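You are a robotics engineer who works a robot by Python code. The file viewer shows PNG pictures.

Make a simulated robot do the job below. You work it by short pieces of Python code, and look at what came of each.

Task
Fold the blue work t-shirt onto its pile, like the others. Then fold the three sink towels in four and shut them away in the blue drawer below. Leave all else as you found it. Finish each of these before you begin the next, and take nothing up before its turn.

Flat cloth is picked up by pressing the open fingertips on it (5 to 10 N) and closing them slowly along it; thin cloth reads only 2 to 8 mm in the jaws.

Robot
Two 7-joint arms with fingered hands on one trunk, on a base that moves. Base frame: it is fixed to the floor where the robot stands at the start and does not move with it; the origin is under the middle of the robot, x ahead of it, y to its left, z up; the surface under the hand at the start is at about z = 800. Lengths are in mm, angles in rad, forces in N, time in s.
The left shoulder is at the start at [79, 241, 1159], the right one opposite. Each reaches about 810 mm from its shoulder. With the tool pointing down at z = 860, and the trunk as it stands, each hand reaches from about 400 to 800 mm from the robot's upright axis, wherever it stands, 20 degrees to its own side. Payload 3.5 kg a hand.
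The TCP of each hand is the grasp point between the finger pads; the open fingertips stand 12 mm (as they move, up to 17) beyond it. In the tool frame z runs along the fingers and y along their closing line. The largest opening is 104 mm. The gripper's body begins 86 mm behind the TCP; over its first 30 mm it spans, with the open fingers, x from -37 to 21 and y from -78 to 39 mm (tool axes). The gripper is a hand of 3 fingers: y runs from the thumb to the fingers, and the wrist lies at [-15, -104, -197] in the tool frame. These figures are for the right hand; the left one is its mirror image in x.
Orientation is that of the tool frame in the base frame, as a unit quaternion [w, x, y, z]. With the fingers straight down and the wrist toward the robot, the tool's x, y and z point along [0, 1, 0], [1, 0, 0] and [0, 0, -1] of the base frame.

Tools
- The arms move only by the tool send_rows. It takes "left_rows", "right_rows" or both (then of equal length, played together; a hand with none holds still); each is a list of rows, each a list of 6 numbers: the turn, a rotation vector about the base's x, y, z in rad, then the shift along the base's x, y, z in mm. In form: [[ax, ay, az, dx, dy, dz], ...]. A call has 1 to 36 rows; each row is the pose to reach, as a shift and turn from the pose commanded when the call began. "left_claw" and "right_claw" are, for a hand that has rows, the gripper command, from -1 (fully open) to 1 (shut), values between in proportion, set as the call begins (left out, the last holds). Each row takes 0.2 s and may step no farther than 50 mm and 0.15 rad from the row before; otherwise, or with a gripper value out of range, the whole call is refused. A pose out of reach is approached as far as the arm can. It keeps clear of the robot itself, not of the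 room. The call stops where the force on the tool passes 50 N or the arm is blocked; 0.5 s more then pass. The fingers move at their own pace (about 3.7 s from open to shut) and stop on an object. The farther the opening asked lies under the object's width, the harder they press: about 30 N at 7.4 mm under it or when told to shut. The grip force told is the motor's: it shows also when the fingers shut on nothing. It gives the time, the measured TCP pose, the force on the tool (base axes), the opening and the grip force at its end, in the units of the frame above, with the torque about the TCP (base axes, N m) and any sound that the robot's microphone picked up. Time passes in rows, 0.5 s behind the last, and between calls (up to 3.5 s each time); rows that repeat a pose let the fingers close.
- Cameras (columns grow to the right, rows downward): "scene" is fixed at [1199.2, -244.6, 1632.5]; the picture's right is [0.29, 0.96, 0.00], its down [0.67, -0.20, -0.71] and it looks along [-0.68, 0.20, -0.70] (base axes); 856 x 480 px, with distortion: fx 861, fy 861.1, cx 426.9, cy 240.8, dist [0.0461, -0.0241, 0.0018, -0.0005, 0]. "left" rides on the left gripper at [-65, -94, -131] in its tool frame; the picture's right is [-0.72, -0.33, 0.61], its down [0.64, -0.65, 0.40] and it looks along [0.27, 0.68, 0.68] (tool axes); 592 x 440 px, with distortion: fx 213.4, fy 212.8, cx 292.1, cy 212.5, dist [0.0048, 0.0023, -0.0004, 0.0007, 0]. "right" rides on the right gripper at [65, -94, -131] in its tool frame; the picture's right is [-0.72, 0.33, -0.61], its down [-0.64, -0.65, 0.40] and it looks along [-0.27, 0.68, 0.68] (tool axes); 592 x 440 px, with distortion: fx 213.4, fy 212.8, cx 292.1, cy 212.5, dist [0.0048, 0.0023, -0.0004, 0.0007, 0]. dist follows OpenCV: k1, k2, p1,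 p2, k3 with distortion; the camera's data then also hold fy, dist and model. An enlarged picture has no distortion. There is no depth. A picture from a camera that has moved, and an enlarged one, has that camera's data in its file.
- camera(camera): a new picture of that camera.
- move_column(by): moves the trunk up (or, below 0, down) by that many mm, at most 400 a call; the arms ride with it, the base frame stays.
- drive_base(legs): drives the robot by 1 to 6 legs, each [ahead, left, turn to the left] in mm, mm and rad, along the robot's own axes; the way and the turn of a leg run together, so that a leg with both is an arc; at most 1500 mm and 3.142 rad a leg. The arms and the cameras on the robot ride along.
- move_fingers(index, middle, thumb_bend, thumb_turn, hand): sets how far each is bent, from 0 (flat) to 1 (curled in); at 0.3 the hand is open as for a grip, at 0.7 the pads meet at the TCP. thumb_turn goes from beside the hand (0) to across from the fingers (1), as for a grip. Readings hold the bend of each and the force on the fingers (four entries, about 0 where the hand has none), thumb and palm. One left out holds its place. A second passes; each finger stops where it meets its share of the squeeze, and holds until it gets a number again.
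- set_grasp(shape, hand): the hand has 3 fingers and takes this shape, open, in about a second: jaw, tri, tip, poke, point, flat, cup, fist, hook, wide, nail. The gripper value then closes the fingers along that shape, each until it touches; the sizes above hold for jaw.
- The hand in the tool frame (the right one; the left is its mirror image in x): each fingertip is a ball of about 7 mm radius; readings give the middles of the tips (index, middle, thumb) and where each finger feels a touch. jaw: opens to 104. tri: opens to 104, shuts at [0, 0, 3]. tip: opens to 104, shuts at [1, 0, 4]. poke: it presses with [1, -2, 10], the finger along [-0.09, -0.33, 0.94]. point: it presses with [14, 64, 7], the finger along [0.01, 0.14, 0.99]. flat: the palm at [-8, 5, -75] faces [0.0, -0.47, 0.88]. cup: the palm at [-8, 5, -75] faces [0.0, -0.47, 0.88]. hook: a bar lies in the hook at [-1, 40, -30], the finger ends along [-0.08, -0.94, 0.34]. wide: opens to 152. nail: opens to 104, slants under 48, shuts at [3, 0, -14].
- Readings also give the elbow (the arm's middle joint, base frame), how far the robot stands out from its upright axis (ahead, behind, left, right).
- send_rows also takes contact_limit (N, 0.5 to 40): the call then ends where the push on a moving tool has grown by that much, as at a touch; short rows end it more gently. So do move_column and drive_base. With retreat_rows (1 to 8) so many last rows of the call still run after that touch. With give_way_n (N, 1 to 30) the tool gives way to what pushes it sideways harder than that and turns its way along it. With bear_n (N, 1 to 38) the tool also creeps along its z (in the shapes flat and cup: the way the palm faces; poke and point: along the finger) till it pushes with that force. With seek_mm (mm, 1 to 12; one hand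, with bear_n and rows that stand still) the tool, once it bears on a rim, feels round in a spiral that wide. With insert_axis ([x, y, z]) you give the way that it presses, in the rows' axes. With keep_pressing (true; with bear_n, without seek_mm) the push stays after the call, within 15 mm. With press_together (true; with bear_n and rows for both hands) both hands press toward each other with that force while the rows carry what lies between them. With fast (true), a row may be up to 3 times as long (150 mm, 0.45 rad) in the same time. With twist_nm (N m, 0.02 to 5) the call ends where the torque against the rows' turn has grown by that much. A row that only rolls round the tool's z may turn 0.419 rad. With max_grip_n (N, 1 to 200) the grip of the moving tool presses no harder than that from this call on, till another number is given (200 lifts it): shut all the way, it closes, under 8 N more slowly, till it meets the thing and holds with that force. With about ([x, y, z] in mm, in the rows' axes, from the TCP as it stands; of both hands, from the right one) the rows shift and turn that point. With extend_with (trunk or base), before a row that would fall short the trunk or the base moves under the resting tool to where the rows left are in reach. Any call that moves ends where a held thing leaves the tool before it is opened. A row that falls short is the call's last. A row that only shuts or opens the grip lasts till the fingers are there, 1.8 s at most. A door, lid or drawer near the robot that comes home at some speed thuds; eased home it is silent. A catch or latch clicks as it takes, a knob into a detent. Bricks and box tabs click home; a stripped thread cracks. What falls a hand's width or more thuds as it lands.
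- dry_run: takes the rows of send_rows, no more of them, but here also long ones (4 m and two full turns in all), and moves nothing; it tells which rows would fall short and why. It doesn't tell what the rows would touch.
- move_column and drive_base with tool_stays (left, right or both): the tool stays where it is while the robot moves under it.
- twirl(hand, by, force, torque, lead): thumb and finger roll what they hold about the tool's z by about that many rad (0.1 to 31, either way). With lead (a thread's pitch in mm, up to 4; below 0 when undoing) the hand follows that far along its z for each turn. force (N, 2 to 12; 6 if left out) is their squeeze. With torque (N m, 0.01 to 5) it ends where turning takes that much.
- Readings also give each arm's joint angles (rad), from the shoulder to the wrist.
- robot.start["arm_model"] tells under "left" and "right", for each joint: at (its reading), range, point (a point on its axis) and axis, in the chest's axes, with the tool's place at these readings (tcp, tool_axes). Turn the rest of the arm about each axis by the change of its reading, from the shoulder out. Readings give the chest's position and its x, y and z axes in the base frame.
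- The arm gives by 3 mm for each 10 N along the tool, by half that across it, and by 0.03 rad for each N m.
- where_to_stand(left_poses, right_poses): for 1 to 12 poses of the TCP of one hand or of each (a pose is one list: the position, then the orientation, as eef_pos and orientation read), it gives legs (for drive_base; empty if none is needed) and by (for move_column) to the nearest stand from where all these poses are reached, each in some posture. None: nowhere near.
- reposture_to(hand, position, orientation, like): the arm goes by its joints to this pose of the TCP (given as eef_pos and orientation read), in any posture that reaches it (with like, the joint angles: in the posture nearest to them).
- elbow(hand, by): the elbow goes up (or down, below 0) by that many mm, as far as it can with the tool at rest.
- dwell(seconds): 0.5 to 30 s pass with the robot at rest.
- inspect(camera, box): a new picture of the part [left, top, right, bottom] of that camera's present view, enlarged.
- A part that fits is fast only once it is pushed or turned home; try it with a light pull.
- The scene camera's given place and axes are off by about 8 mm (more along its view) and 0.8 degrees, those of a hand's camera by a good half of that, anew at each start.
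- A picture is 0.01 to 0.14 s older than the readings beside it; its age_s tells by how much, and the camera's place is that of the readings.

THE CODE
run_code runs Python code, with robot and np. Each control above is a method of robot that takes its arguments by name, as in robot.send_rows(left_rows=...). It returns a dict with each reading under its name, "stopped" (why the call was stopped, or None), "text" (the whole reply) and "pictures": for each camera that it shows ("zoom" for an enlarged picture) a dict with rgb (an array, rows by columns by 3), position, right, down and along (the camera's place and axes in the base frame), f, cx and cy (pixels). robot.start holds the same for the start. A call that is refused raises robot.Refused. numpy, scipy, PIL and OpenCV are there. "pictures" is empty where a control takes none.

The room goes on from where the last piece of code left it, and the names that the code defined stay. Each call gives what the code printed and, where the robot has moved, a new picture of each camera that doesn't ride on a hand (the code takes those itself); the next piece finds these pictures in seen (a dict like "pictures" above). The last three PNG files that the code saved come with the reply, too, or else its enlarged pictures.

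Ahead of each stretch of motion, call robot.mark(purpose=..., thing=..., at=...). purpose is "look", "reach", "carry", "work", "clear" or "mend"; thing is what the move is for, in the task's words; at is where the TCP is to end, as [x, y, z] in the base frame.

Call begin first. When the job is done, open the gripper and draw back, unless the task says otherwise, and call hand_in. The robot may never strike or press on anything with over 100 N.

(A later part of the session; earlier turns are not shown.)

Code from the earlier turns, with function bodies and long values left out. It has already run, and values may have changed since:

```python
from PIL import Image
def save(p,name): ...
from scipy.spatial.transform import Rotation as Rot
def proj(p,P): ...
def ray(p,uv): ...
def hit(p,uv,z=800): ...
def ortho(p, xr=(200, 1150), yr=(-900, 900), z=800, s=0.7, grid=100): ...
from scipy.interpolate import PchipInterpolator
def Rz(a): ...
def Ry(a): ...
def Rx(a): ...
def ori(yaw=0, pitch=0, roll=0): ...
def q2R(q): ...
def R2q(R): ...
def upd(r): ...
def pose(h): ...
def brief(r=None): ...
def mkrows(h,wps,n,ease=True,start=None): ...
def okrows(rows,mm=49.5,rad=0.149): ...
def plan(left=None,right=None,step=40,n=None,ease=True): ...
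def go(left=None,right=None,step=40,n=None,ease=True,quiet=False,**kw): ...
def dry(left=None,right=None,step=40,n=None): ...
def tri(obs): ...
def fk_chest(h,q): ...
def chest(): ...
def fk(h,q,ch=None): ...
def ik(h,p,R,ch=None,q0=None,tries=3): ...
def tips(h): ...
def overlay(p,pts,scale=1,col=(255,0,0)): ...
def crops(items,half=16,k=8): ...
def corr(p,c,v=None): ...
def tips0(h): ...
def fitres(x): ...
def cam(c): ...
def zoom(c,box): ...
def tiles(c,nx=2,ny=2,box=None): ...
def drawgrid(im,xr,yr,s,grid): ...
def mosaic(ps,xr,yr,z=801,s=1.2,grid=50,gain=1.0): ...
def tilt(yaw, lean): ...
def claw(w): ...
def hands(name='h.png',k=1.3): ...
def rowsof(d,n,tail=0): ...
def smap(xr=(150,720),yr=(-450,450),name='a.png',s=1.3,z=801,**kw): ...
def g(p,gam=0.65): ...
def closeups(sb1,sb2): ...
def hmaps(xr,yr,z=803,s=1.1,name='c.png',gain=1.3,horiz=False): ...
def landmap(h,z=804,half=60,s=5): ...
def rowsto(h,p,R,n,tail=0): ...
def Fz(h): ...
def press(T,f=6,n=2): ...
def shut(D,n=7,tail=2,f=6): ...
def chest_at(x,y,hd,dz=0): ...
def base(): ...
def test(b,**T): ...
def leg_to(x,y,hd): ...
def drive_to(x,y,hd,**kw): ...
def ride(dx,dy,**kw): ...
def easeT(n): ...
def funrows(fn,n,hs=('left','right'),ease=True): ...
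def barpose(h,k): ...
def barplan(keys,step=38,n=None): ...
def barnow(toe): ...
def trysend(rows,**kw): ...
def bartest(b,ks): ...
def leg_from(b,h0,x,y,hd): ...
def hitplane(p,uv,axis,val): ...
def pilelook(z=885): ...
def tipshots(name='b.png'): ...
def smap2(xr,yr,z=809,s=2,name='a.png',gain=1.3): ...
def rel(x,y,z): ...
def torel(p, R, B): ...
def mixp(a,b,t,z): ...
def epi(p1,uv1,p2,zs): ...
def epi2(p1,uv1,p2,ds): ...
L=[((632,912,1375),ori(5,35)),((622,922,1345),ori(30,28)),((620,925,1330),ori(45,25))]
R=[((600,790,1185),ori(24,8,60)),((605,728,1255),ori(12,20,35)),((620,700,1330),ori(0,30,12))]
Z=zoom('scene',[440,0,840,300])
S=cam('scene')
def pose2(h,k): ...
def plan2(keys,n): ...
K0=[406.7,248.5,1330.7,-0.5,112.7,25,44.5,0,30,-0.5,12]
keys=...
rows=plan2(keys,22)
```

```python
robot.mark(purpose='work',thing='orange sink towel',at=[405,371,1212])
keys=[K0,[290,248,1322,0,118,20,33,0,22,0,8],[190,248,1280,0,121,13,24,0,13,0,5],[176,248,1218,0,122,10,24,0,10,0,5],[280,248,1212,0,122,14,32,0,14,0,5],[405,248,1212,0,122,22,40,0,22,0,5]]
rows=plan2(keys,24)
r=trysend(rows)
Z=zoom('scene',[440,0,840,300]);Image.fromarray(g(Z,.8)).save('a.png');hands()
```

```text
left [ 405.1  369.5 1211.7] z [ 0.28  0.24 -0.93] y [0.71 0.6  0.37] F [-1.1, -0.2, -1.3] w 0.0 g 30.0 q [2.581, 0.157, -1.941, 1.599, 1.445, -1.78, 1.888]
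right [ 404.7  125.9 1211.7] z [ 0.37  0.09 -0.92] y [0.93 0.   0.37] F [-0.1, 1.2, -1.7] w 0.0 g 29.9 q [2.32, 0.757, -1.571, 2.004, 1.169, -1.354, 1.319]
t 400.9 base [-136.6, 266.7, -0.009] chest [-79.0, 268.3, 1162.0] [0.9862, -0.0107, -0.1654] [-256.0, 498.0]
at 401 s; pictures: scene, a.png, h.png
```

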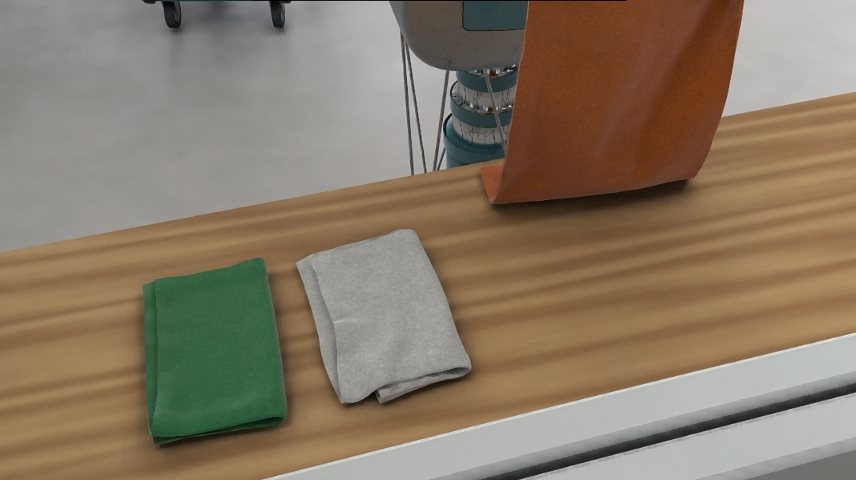

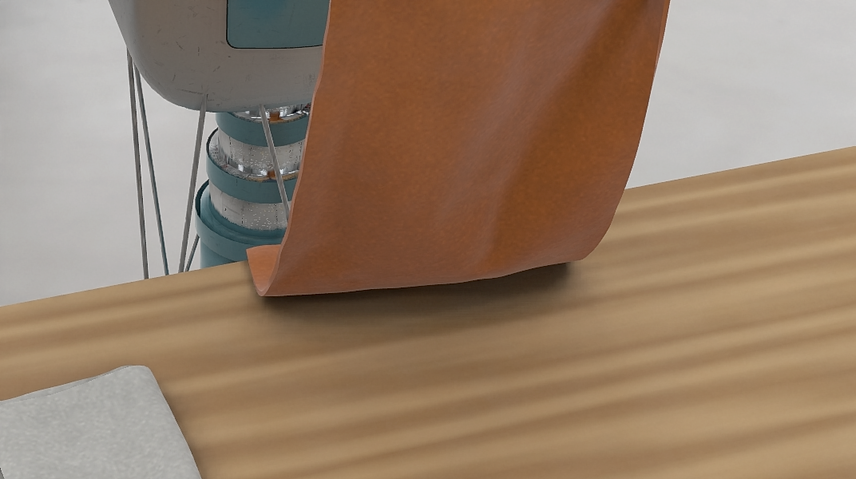

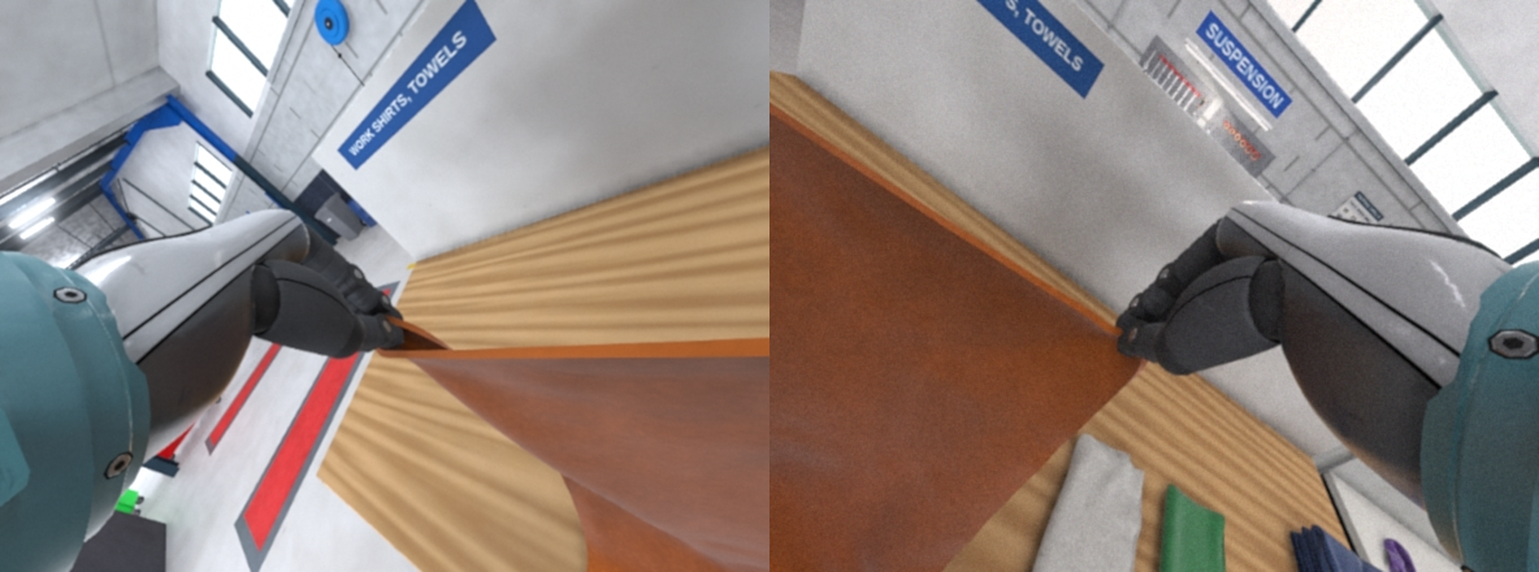

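```python
S=cam('scene')
for uv in [(481,168),(491,203),(600,197),(693,178)]:
    print(uv,[np.round(hit(S,uv,z)) for z in (804,812,825)])
for uv in [(528,3),(743,3),(515,100),(728,100)]:
    print(uv,[np.round(hitplane(S,uv,0,x)) for x in (380,400,420,440)])
hmaps((200,500),(50,450),z=804,s=1.8,horiz=True)
```

```text
(481, 168) [array([251., 118., 804.]), array([260., 114., 812.]), array([275., 108., 825.])]
(491, 203) [array([329., 106., 804.]), array([337., 102., 812.]), array([351.,  97., 825.])]
(600, 197) [array([362., 259., 804.]), array([370., 254., 812.]), array([383., 246., 825.])]
(693, 178) [array([363., 406., 804.]), array([371., 399., 812.]), array([384., 389., 825.])]
(528, 3) [array([ 380.,  113., 1142.]), array([ 400.,  104., 1154.]), array([ 420.,   95., 1166.]), array([ 440.,   86., 1178.])]
(743, 3) [array([ 380.,  393., 1095.]), array([ 400.,  377., 1109.]), array([ 420.,  361., 1122.]), array([ 440.,  345., 1135.])]
(515, 100) [array([ 380.,  107., 1014.]), array([ 400.,   98., 1029.]), array([ 420.,   90., 1045.]), array([ 440.,   81., 1060.])]
(728, 100) [array([380., 413., 951.]), array([400., 396., 968.]), array([420., 380., 985.]), array([ 440.,  363., 1001.])]
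at 403 s; pictures: c.png
```

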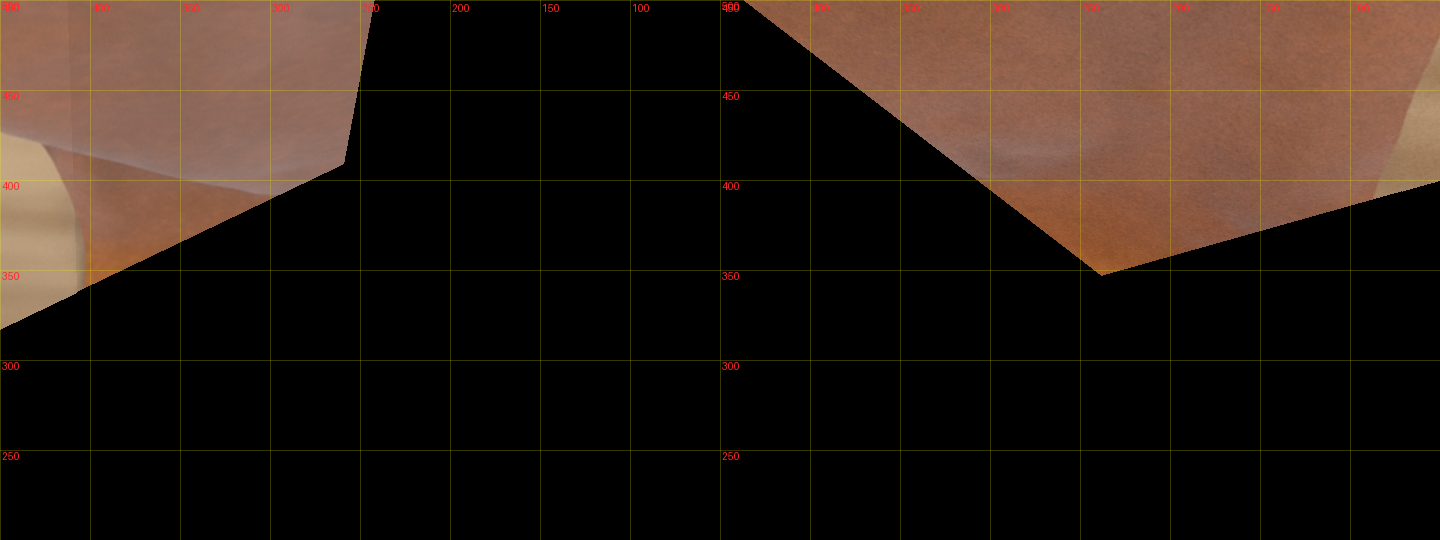

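```python
robot.mark(purpose='work',thing='orange sink towel',at=[430,370,925])
K0=[404.9,247.7,1211.7,0,121.8,22,40,0,22,0,5]
keys=[K0,[478,248,1205,0,122,22,34,0,22,0,5],[540,248,1135,0,122,22,26,0,19,0,5],[590,248,1055,0,121,22,22,0,15,0,5],[515,248,995,0,121,14,34,0,12,0,5],[432,248,928,0,121,6,50,0,8,0,5]]
rows=plan2(keys,20)
r=trysend(rows)
smap2((260,660),(30,470),z=805);hmaps((260,660),(30,470),z=805,horiz=True,s=1.5)
```

```text
left [432.  369.3 928.3] z [ 0.07  0.09 -0.99] y [0.64 0.76 0.11] F [0.5, 0.7, -0.3] w 0.0 g 30.0 q [1.929, 0.164, -1.977, 1.532, 1.18, -1.679, 2.253]
right [432.3 127.  928.5] z [ 0.14  0.08 -0.99] y [ 0.99 -0.    0.15] F [0.4, 0.9, -0.3] w 0.0 g 29.8 q [1.792, 0.712, -1.813, 1.955, 0.728, -1.119, 1.529]
t 407.6 base [-136.6, 266.7, -0.009] chest [-78.9, 268.2, 1161.7] [0.9861, -0.0106, -0.1656] [-256.0, 498.0]
at 408 s; pictures: scene, a.png, c.png
```

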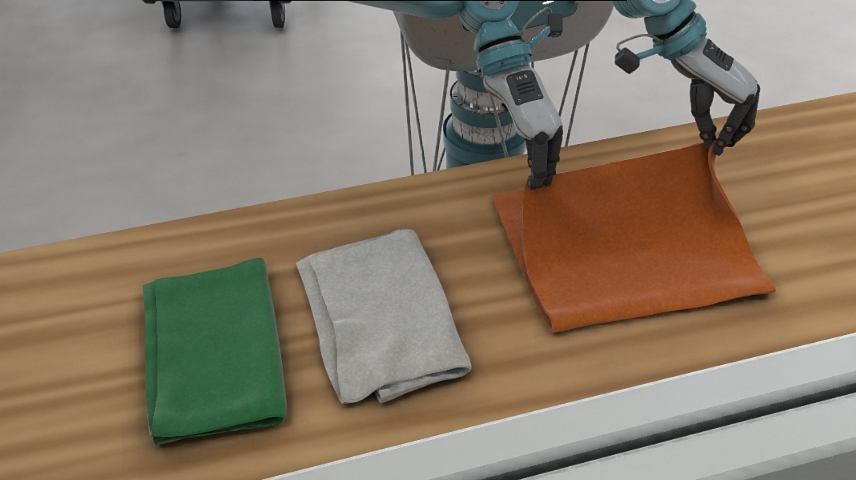

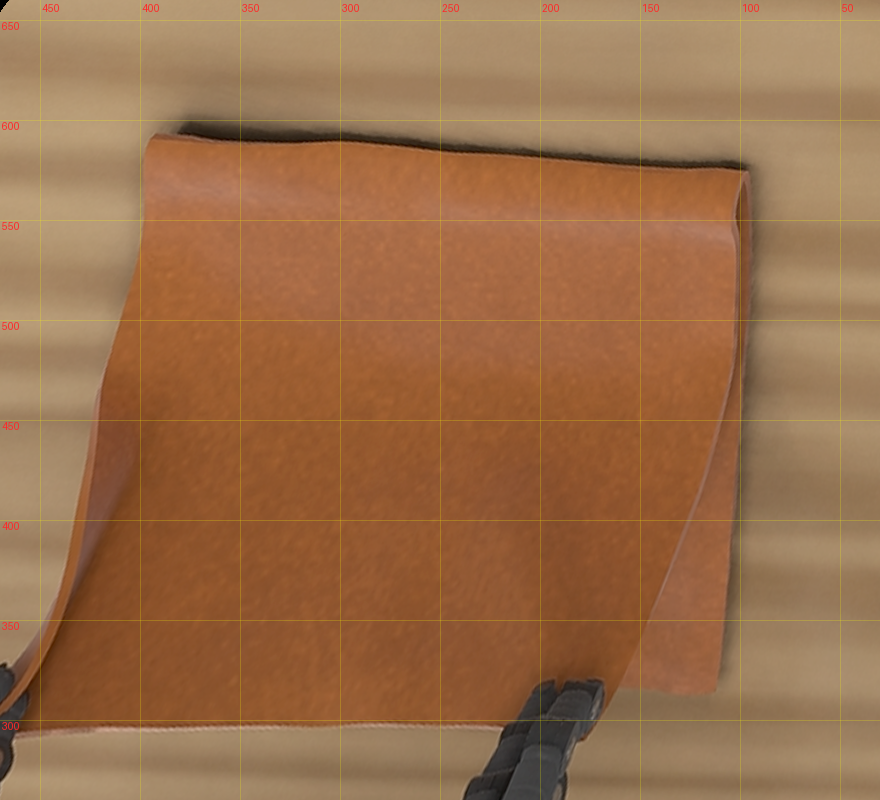

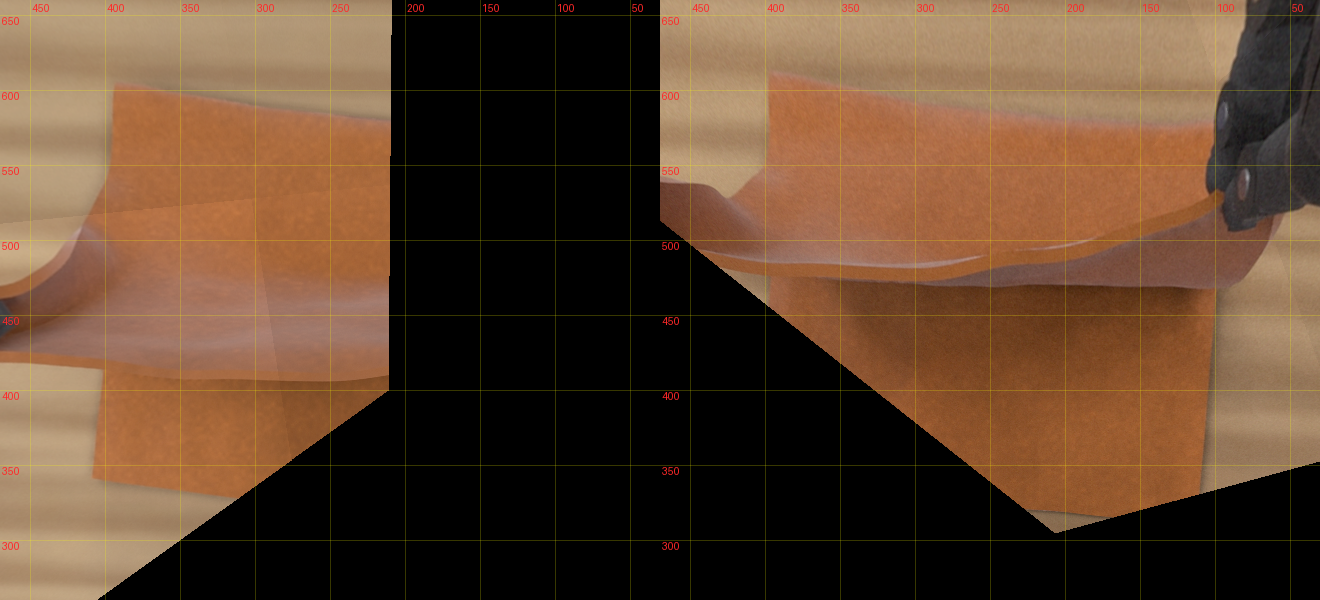

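```python
robot.mark(purpose='work',thing='orange sink towel',at=[349,368,830])
K0=[432.1,248.2,928.4,0,121.2,6,50,0,8,0,5]
keys=[K0,[375,247,880,-3.5,122,-6,60,-12,16,-3,5],[337,246.5,829,-5.5,123,-18,68,-24,24,-5,5]]
rows=plan2(keys,8)
r=trysend(rows)
if r:
    robot.mark(purpose='clear',thing='orange sink towel',at=[349,368,830])
    r=upd(robot.send_rows(left_rows=rowsof([0,0,0],1),right_rows=rowsof([0,0,0],1),left_claw=claw(24),right_claw=claw(24)));brief(r)
    print(tips('left'),tips('right'))
Z=zoom('scene',[470,130,810,350]);Image.fromarray(g(Z,.8)).save('a.png');tipshots()
```

```text
left [348.9 369.  829.2] z [ 0.27 -0.42 -0.87] y [ 0.35  0.88 -0.31] F [0.4, 1.3, 1.7] w 0.0 g 30.1 q [1.559, 0.517, -1.829, 2.007, 0.833, -1.548, 3.005]
right [325.4 123.9 828.8] z [ 0.41  0.05 -0.91] y [ 0.91 -0.08  0.4 ] F [0.5, 1.3, -1.0] w 0.0 g 30.2 q [1.419, 0.709, -2.042, 2.272, -0.12, -1.552, 2.016]
t 409.9 base [-136.6, 266.7, -0.009] chest [-78.9, 268.1, 1162.0] [0.9862, -0.0107, -0.1654] [-256.0, 498.0]
left [348.6 369.2 828.9] z [ 0.27 -0.41 -0.87] y [ 0.35  0.88 -0.31] F [0.4, 1.4, 1.2] w 25.0 g 0.1 q [1.559, 0.517, -1.829, 2.007, 0.833, -1.548, 3.007]
right [325.3 123.8 828.9] z [ 0.4   0.05 -0.91] y [ 0.91 -0.08  0.4 ] F [0.2, 1.5, -0.9] w 25.6 g 0.1 q [1.421, 0.709, -2.04, 2.272, -0.119, -1.552, 2.016]
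t 411.2 base [-136.6, 266.7, -0.009] chest [-79.0, 268.3, 1162.0] [0.9862, -0.0107, -0.1653] [-256.0, 498.0]
[[362.3996 382.7442 820.9435]
 [346.8265 386.9727 814.9484]
 [341.7571 350.2854 831.7816]] [[344.7291 128.3976 833.2579]
 [344.0629 110.957  831.9431]
 [308.2957 125.8507 818.6269]]
at 411 s; pictures: scene, a.png, b.png
```

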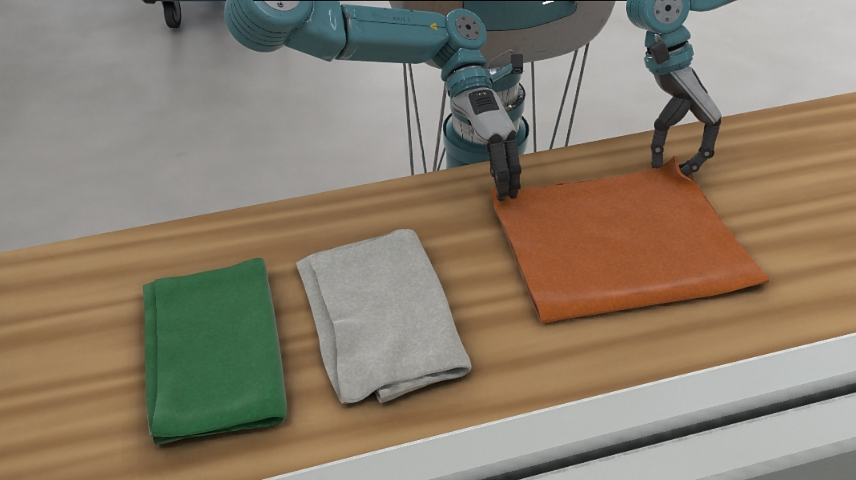

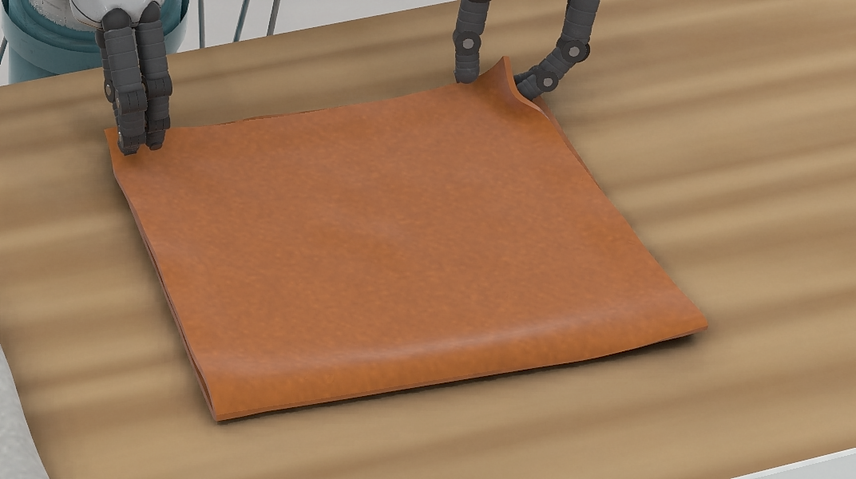

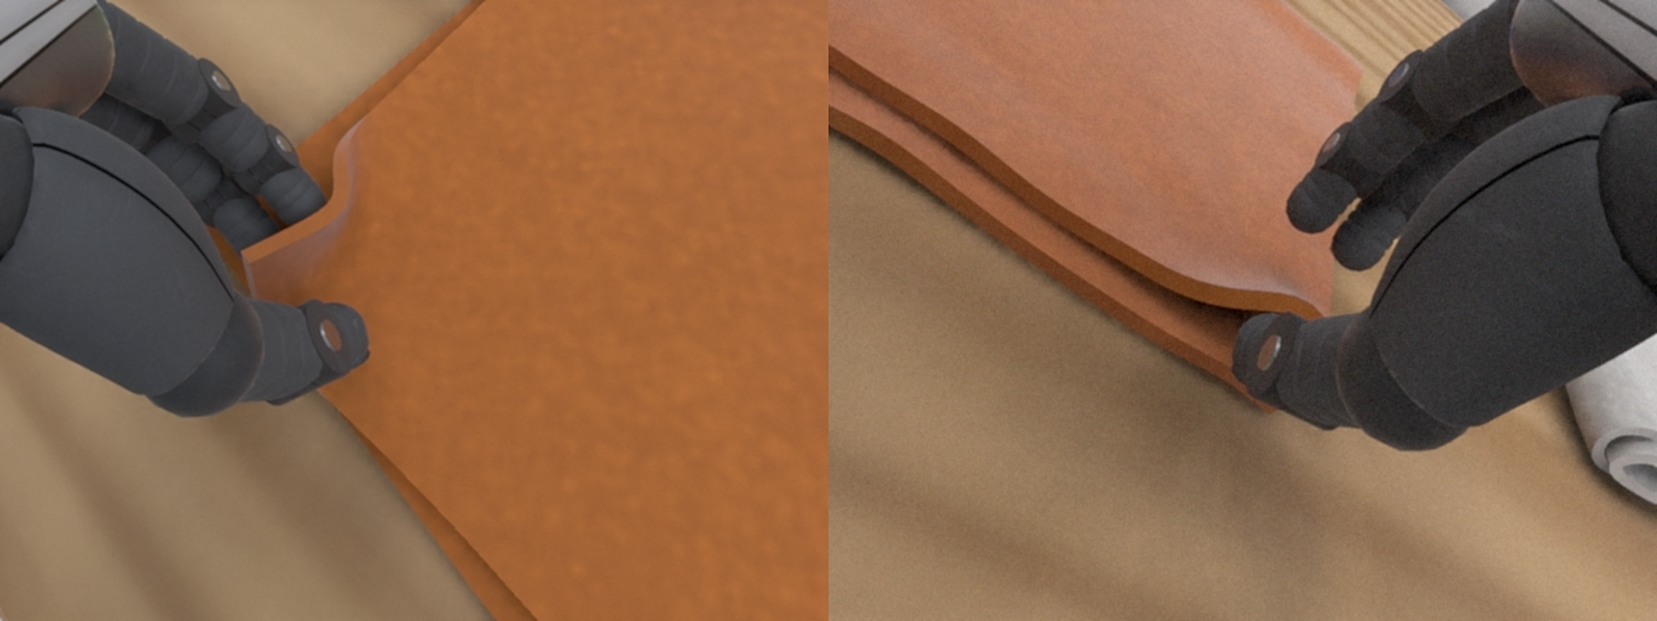

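```python
pl,Rl=pose('left');pr,Rr=pose('right')
B=(8,262,2.5)
PL=np.array([366,377,817.5]);PR=np.array([553,360,817.5]);YL,YR=-95.5,84.5
tl=torel(PL+[0,0,70],ori(YL,0),B);tr=torel(PR+[0,0,70],ori(YR,0),B);print(tl[0],tr[0])
L=[(pl+[-14,22,3],None),(pl+[-30,45,16],ori(62,-15,-18)),((280,430,900),ori(20,-4,-4)),((245,410,905),ori(-40,0)),tl]
R=[(pr+[-14,0,8],None),(pr+[-22,0,35],ori(-2,18,3)),((340,160,905),ori(20,8)),((385,260,915),ori(55,0)),tr]
rows=plan(L,R,step=42)
print(len(rows['left_rows']))
robot.mark(purpose='reach',thing='orange sink towel',at=list(PL))
r=trysend(rows,left_claw=claw(33),right_claw=claw(33))
smap2((260,660),(30,470),z=809)
```

```text
[227.1266 362.052  887.5   ] [412.9247 334.903  887.5   ]
26
left [227.2 361.3 888. ] z [-0.01 -0.   -1.  ] y [-0.16 -0.99  0.  ] F [-0.4, 0.7, 0.1] w 31.7 g 0.0 q [1.911, 0.813, -2.051, 2.147, 1.885, -0.642, -0.651]
right [412.5 335.1 887.6] z [-0.01  0.   -1.  ] y [ 0.15  0.99 -0.  ] F [-0.3, 0.0, -0.3] w 33.0 g 0.0 q [1.665, 0.124, -1.723, 1.122, 1.93, -0.829, -0.592]
t 416.8 base [-136.6, 266.7, -0.009] chest [-79.1, 268.2, 1162.5] [0.9862, -0.0107, -0.1649] [-256.0, 498.0]
at 417 s; pictures: scene, a.png
```

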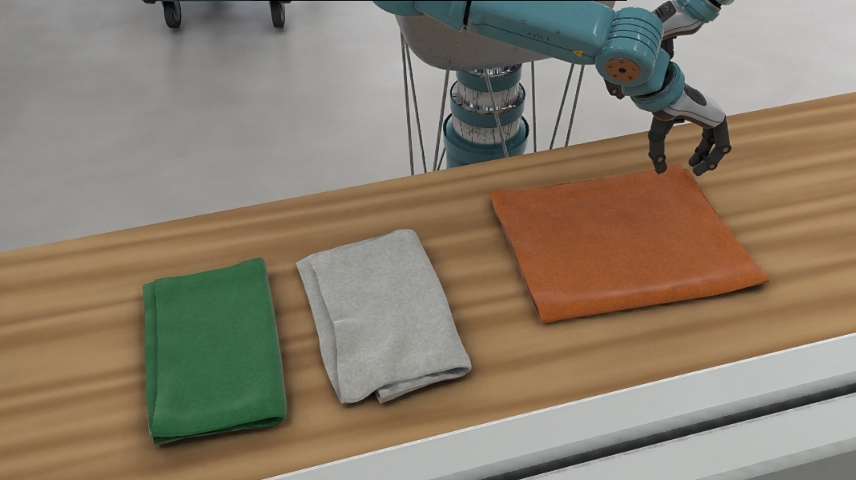

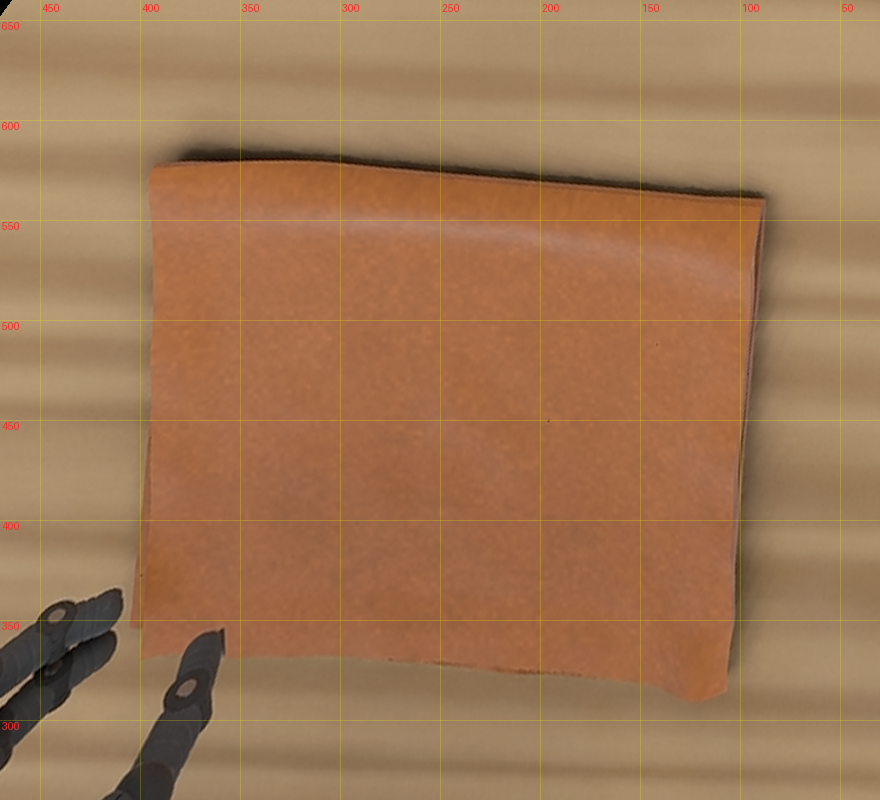

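```python
drive_to(*B)
print(tips('left'),tips('right'))
hmaps((290,630),(200,480),z=810,s=2.2,horiz=True)
```

```text
leg [144.521  -7.074   0.054]
left [365.9 377.2 887.6] z [-0.01 -0.   -1.  ] y [-0.1 -1.   0. ] F [-0.8, 0.1, 0.0] w 31.7 g 0.1 q [1.911, 0.815, -2.051, 2.147, 1.883, -0.642, -0.648]
right [552.6 360.8 887.3] z [-0.01  0.   -1.  ] y [ 0.09  1.   -0.  ] F [0.0, 1.1, 0.1] w 33.0 g 0.0 q [1.665, 0.124, -1.724, 1.124, 1.929, -0.827, -0.59]
t 418.4 base [10.0, 266.6, 0.044] chest [65.4, 267.4, 1162.5] [0.9853, 0.043, -0.1653] [-256.0, 498.0]
(array([ 10. , 266.6]), np.float64(2.4990107102484718))
[[357.6523 355.3062 884.1873]
 [374.2652 352.6328 883.5907]
 [368.0989 401.2939 884.5457]] [[548.6855 385.5759 883.4304]
 [566.6121 383.9856 882.8225]
 [550.3288 336.9069 884.3068]]
at 418 s; pictures: scene, c.png
```

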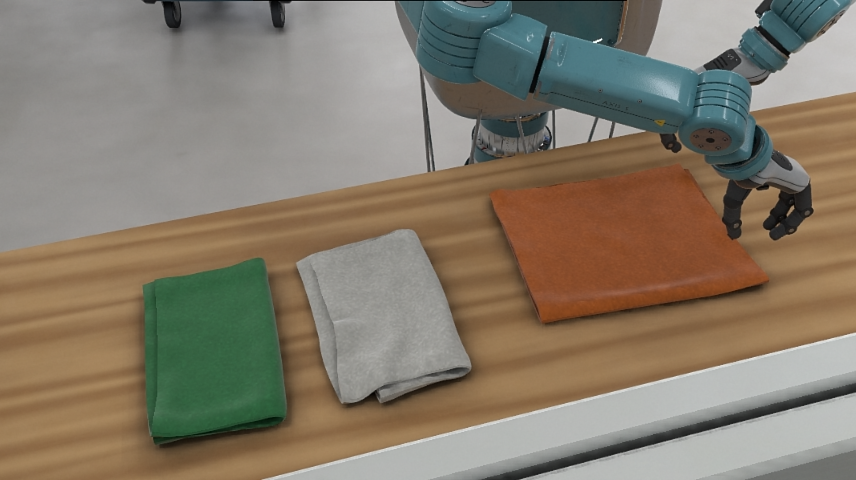

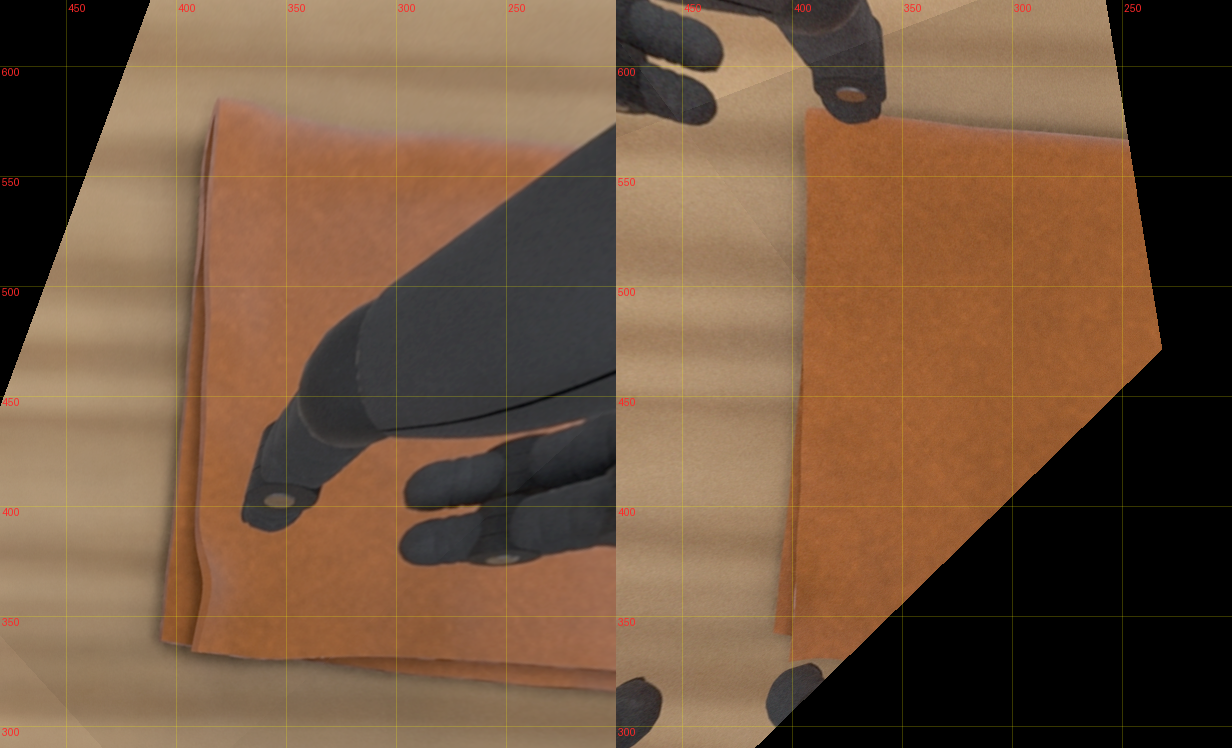

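```python
PL=np.array([367,362.5,817.5]);PR=np.array([549,357,817.5]);YL,YR=-94,86
u=np.array([np.sin(np.radians(-4.5)),-np.cos(np.radians(-4.5)),0])
go([(PL+[0,0,7],ori(YL,0))],[(PR+[0,0,7],ori(YR,0))],n=4)
press({'left':(PL,ori(YL,0)),'right':(PR,ori(YR,0))},f=7)
robot.mark(purpose='work',thing='orange sink towel',at=[348,150,840])
shut({'left':u*13,'right':u*13},f=7)
tipshots()
```

```text
left [366.5 362.1 824.5] z [ 0. -0. -1.] y [-0.07 -1.    0.  ] F [-0.6, -0.2, 1.1] w 31.7 g 0.1 q [1.794, 0.712, -2.142, 2.073, 1.698, -0.483, -0.55]
right [549.4 356.9 824.9] z [ 0. -0. -1.] y [ 0.07  1.   -0.  ] F [0.0, 1.2, 0.3] w 33.0 g 0.1 q [1.536, 0.106, -1.726, 1.058, 1.883, -0.773, -0.686]
t 419.7 base [4.1, 263.3, 0.04] chest [65.7, 267.3, 1161.8] [0.9853, 0.0431, -0.1654] [-256.0, 498.0]
left [367.5 362.2 817.4] z [ 0.  0. -1.] y [-0.07 -1.   -0.  ] F [-1.2, 0.7, 6.4] w 33.6 g 0.1 q [1.775, 0.705, -2.142, 2.054, 1.693, -0.482, -0.557]
right [549.4 357.8 816.9] z [ 0.    0.01 -1.  ] y [0.07 1.   0.01] F [1.3, -0.2, 7.2] w 30.7 g 0.1 q [1.51, 0.098, -1.712, 1.028, 1.883, -0.771, -0.721]
t 421.3 base [4.1, 263.3, 0.04] chest [64.9, 267.1, 1161.9] [0.9854, 0.0431, -0.1647] [-256.0, 498.0]
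left [366.8 350.  817.8] z [ 0.    0.01 -1.  ] y [-0.07 -1.   -0.01] F [-0.4, 1.9, 6.5] w 0.0 g 30.2 q [1.777, 0.661, -2.138, 2.053, 1.649, -0.473, -0.483]
right [548.1 345.7 818.3] z [-0.    0.01 -1.  ] y [0.07 1.   0.01] F [0.5, 1.5, 6.6] w 0.0 g 29.8 q [1.513, 0.143, -1.71, 1.082, 1.876, -0.771, -0.712]
t 423.6 base [4.1, 263.3, 0.04] chest [65.0, 267.4, 1161.8] [0.9854, 0.0431, -0.1648] [-256.0, 498.0]
at 424 s; pictures: scene, b.png
```

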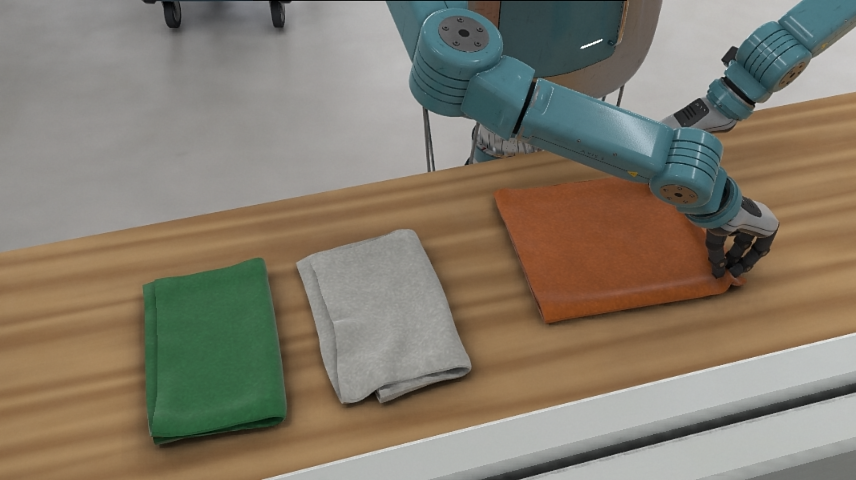

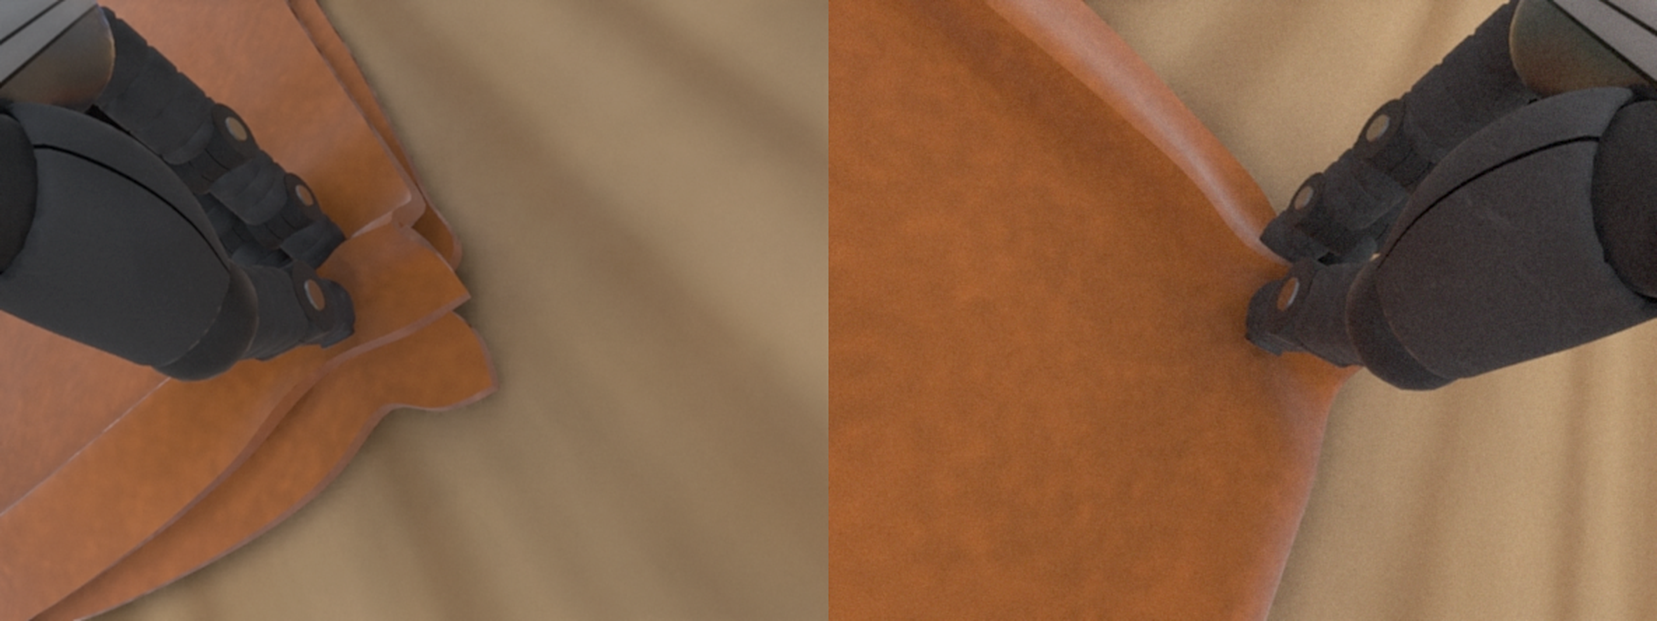

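```python
pl,_=pose('left');pr,_=pose('right')
EL=np.array([349,155,839.]);ER=np.array([531,141,840.])
L=[(mixp(pl,EL,.04,845),ori(YL,-3)),(mixp(pl,EL,.25,895),ori(YL,-10)),(mixp(pl,EL,.52,918),ori(YL,-17))]
R=[(mixp(pr,ER,.04,845),ori(YR,2)),(mixp(pr,ER,.25,895),ori(YR,7)),(mixp(pr,ER,.52,918),ori(YR,12))]
r=trysend(plan(L,R,n=8))
hands()
```

```text
left [356.9 247.9 915.2] z [ 0.02  0.29 -0.96] y [-0.07 -0.96 -0.29] F [-0.5, 0.1, -0.7] w 0.0 g 29.9 q [2.049, 0.176, -1.963, 1.953, 1.758, -0.801, -0.007]
right [538.6 237.5 914. ] z [ 0.01  0.21 -0.98] y [0.07 0.98 0.21] F [0.6, 1.0, -0.6] w 0.0 g 30.4 q [1.55, 0.627, -1.534, 1.527, 2.002, -0.808, -0.81]
t 425.7 base [4.1, 263.3, 0.04] chest [65.5, 267.3, 1162.7] [0.9854, 0.0431, -0.1647] [-256.0, 498.0]
at 426 s; pictures: scene, h.png
```

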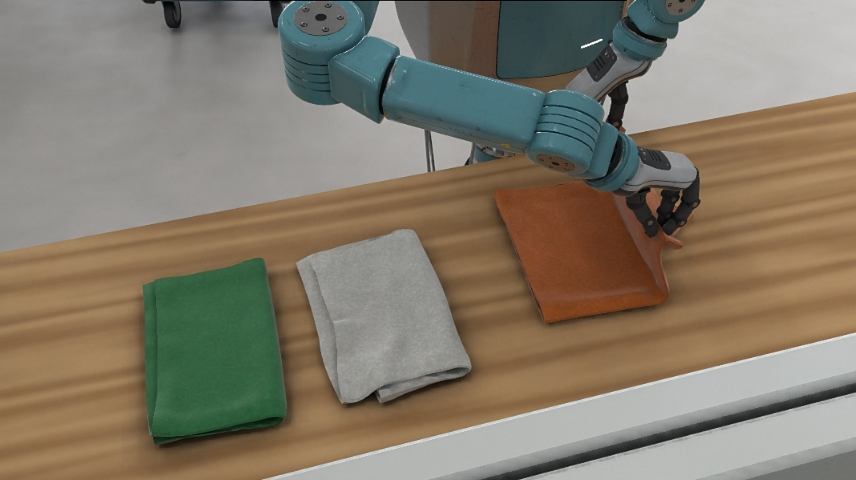

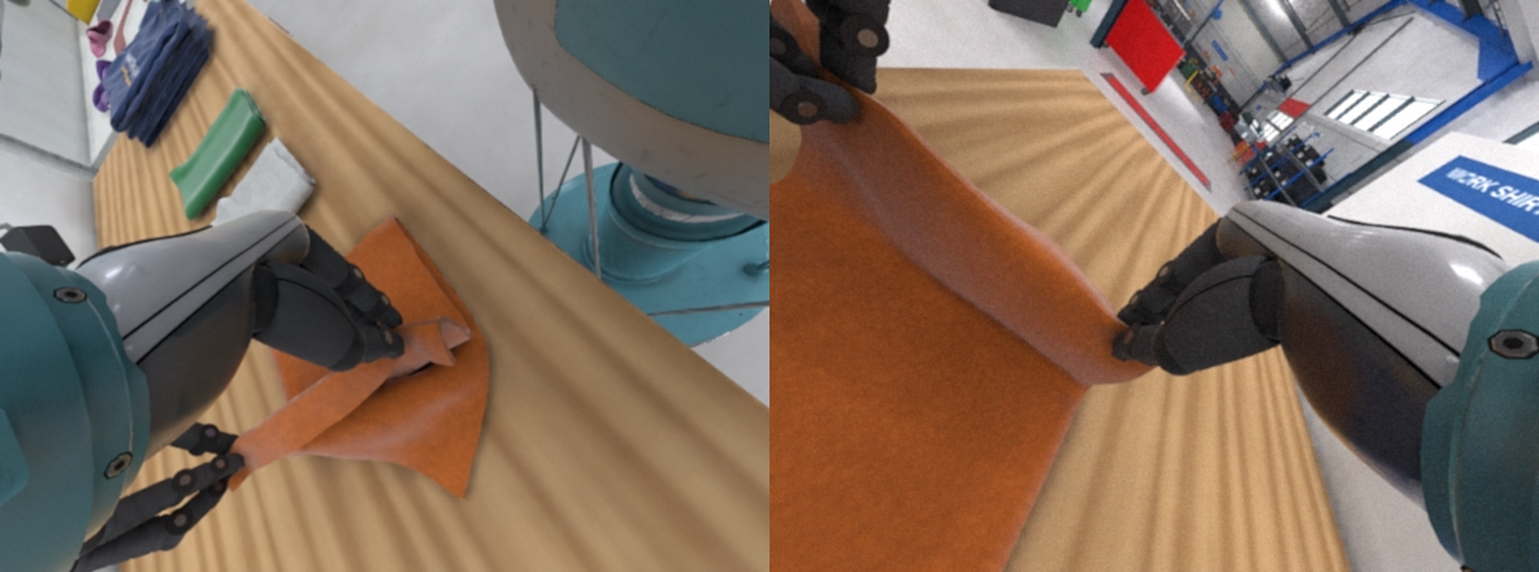

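```python
robot.mark(purpose='mend',thing='orange sink towel',at=[367,358,821])
L=[(mixp(pl,EL,.22,890),ori(YL,-10)),(mixp(pl,EL,.0,848),ori(YL,-3)),(pl+[0,9,3],ori(YL,0))]
R=[(mixp(pr,ER,.22,890),ori(YR,7)),(mixp(pr,ER,.0,848),ori(YR,2)),(pr+[0,3,5],ori(YR,0))]
r=trysend(plan(L,R,n=8))
r=upd(robot.send_rows(left_rows=rowsof([0,0,0],1),left_claw=claw(46)));brief(r);print(tips('left'))
tipshots();hmaps((290,630),(200,480),z=810,s=2.2,horiz=True)
```

```text
left [366.5 359.  820.9] z [ 0. -0. -1.] y [-0.07 -1.   -0.  ] F [1.0, 1.0, 0.2] w 0.0 g 29.7 q [1.765, 0.709, -2.119, 2.066, 1.658, -0.494, -0.522]
right [548.1 348.7 823.4] z [ 0.  0. -1.] y [0.06 1.   0.  ] F [-0.2, 1.2, 0.5] w 0.0 g 30.1 q [1.511, 0.136, -1.689, 1.086, 1.845, -0.789, -0.693]
t 428.6 base [4.1, 263.3, 0.04] chest [65.5, 267.3, 1162.4] [0.9854, 0.0431, -0.1649] [-256.0, 498.0]
left [366.6 359.4 820.8] z [ 0. -0. -1.] y [-0.07 -1.   -0.  ] F [-0.7, 0.9, -0.3] w 46.4 g 0.0 q [1.763, 0.709, -2.117, 2.066, 1.66, -0.494, -0.524]
right [548.3 348.7 823.3] z [ 0.  0. -1.] y [0.06 1.   0.  ] F [0.8, 1.4, 0.2] w 0.0 g 29.6 q [1.511, 0.136, -1.689, 1.084, 1.845, -0.789, -0.693]
t 429.9 base [4.1, 263.3, 0.04] chest [65.5, 267.4, 1162.4] [0.9854, 0.0431, -0.1649] [-256.0, 498.0]
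[[358.075  329.6114 815.7699]
 [374.965  328.9614 817.0376]
 [369.5534 390.7723 817.4075]]
at 430 s; pictures: scene, b.png, c.png
```

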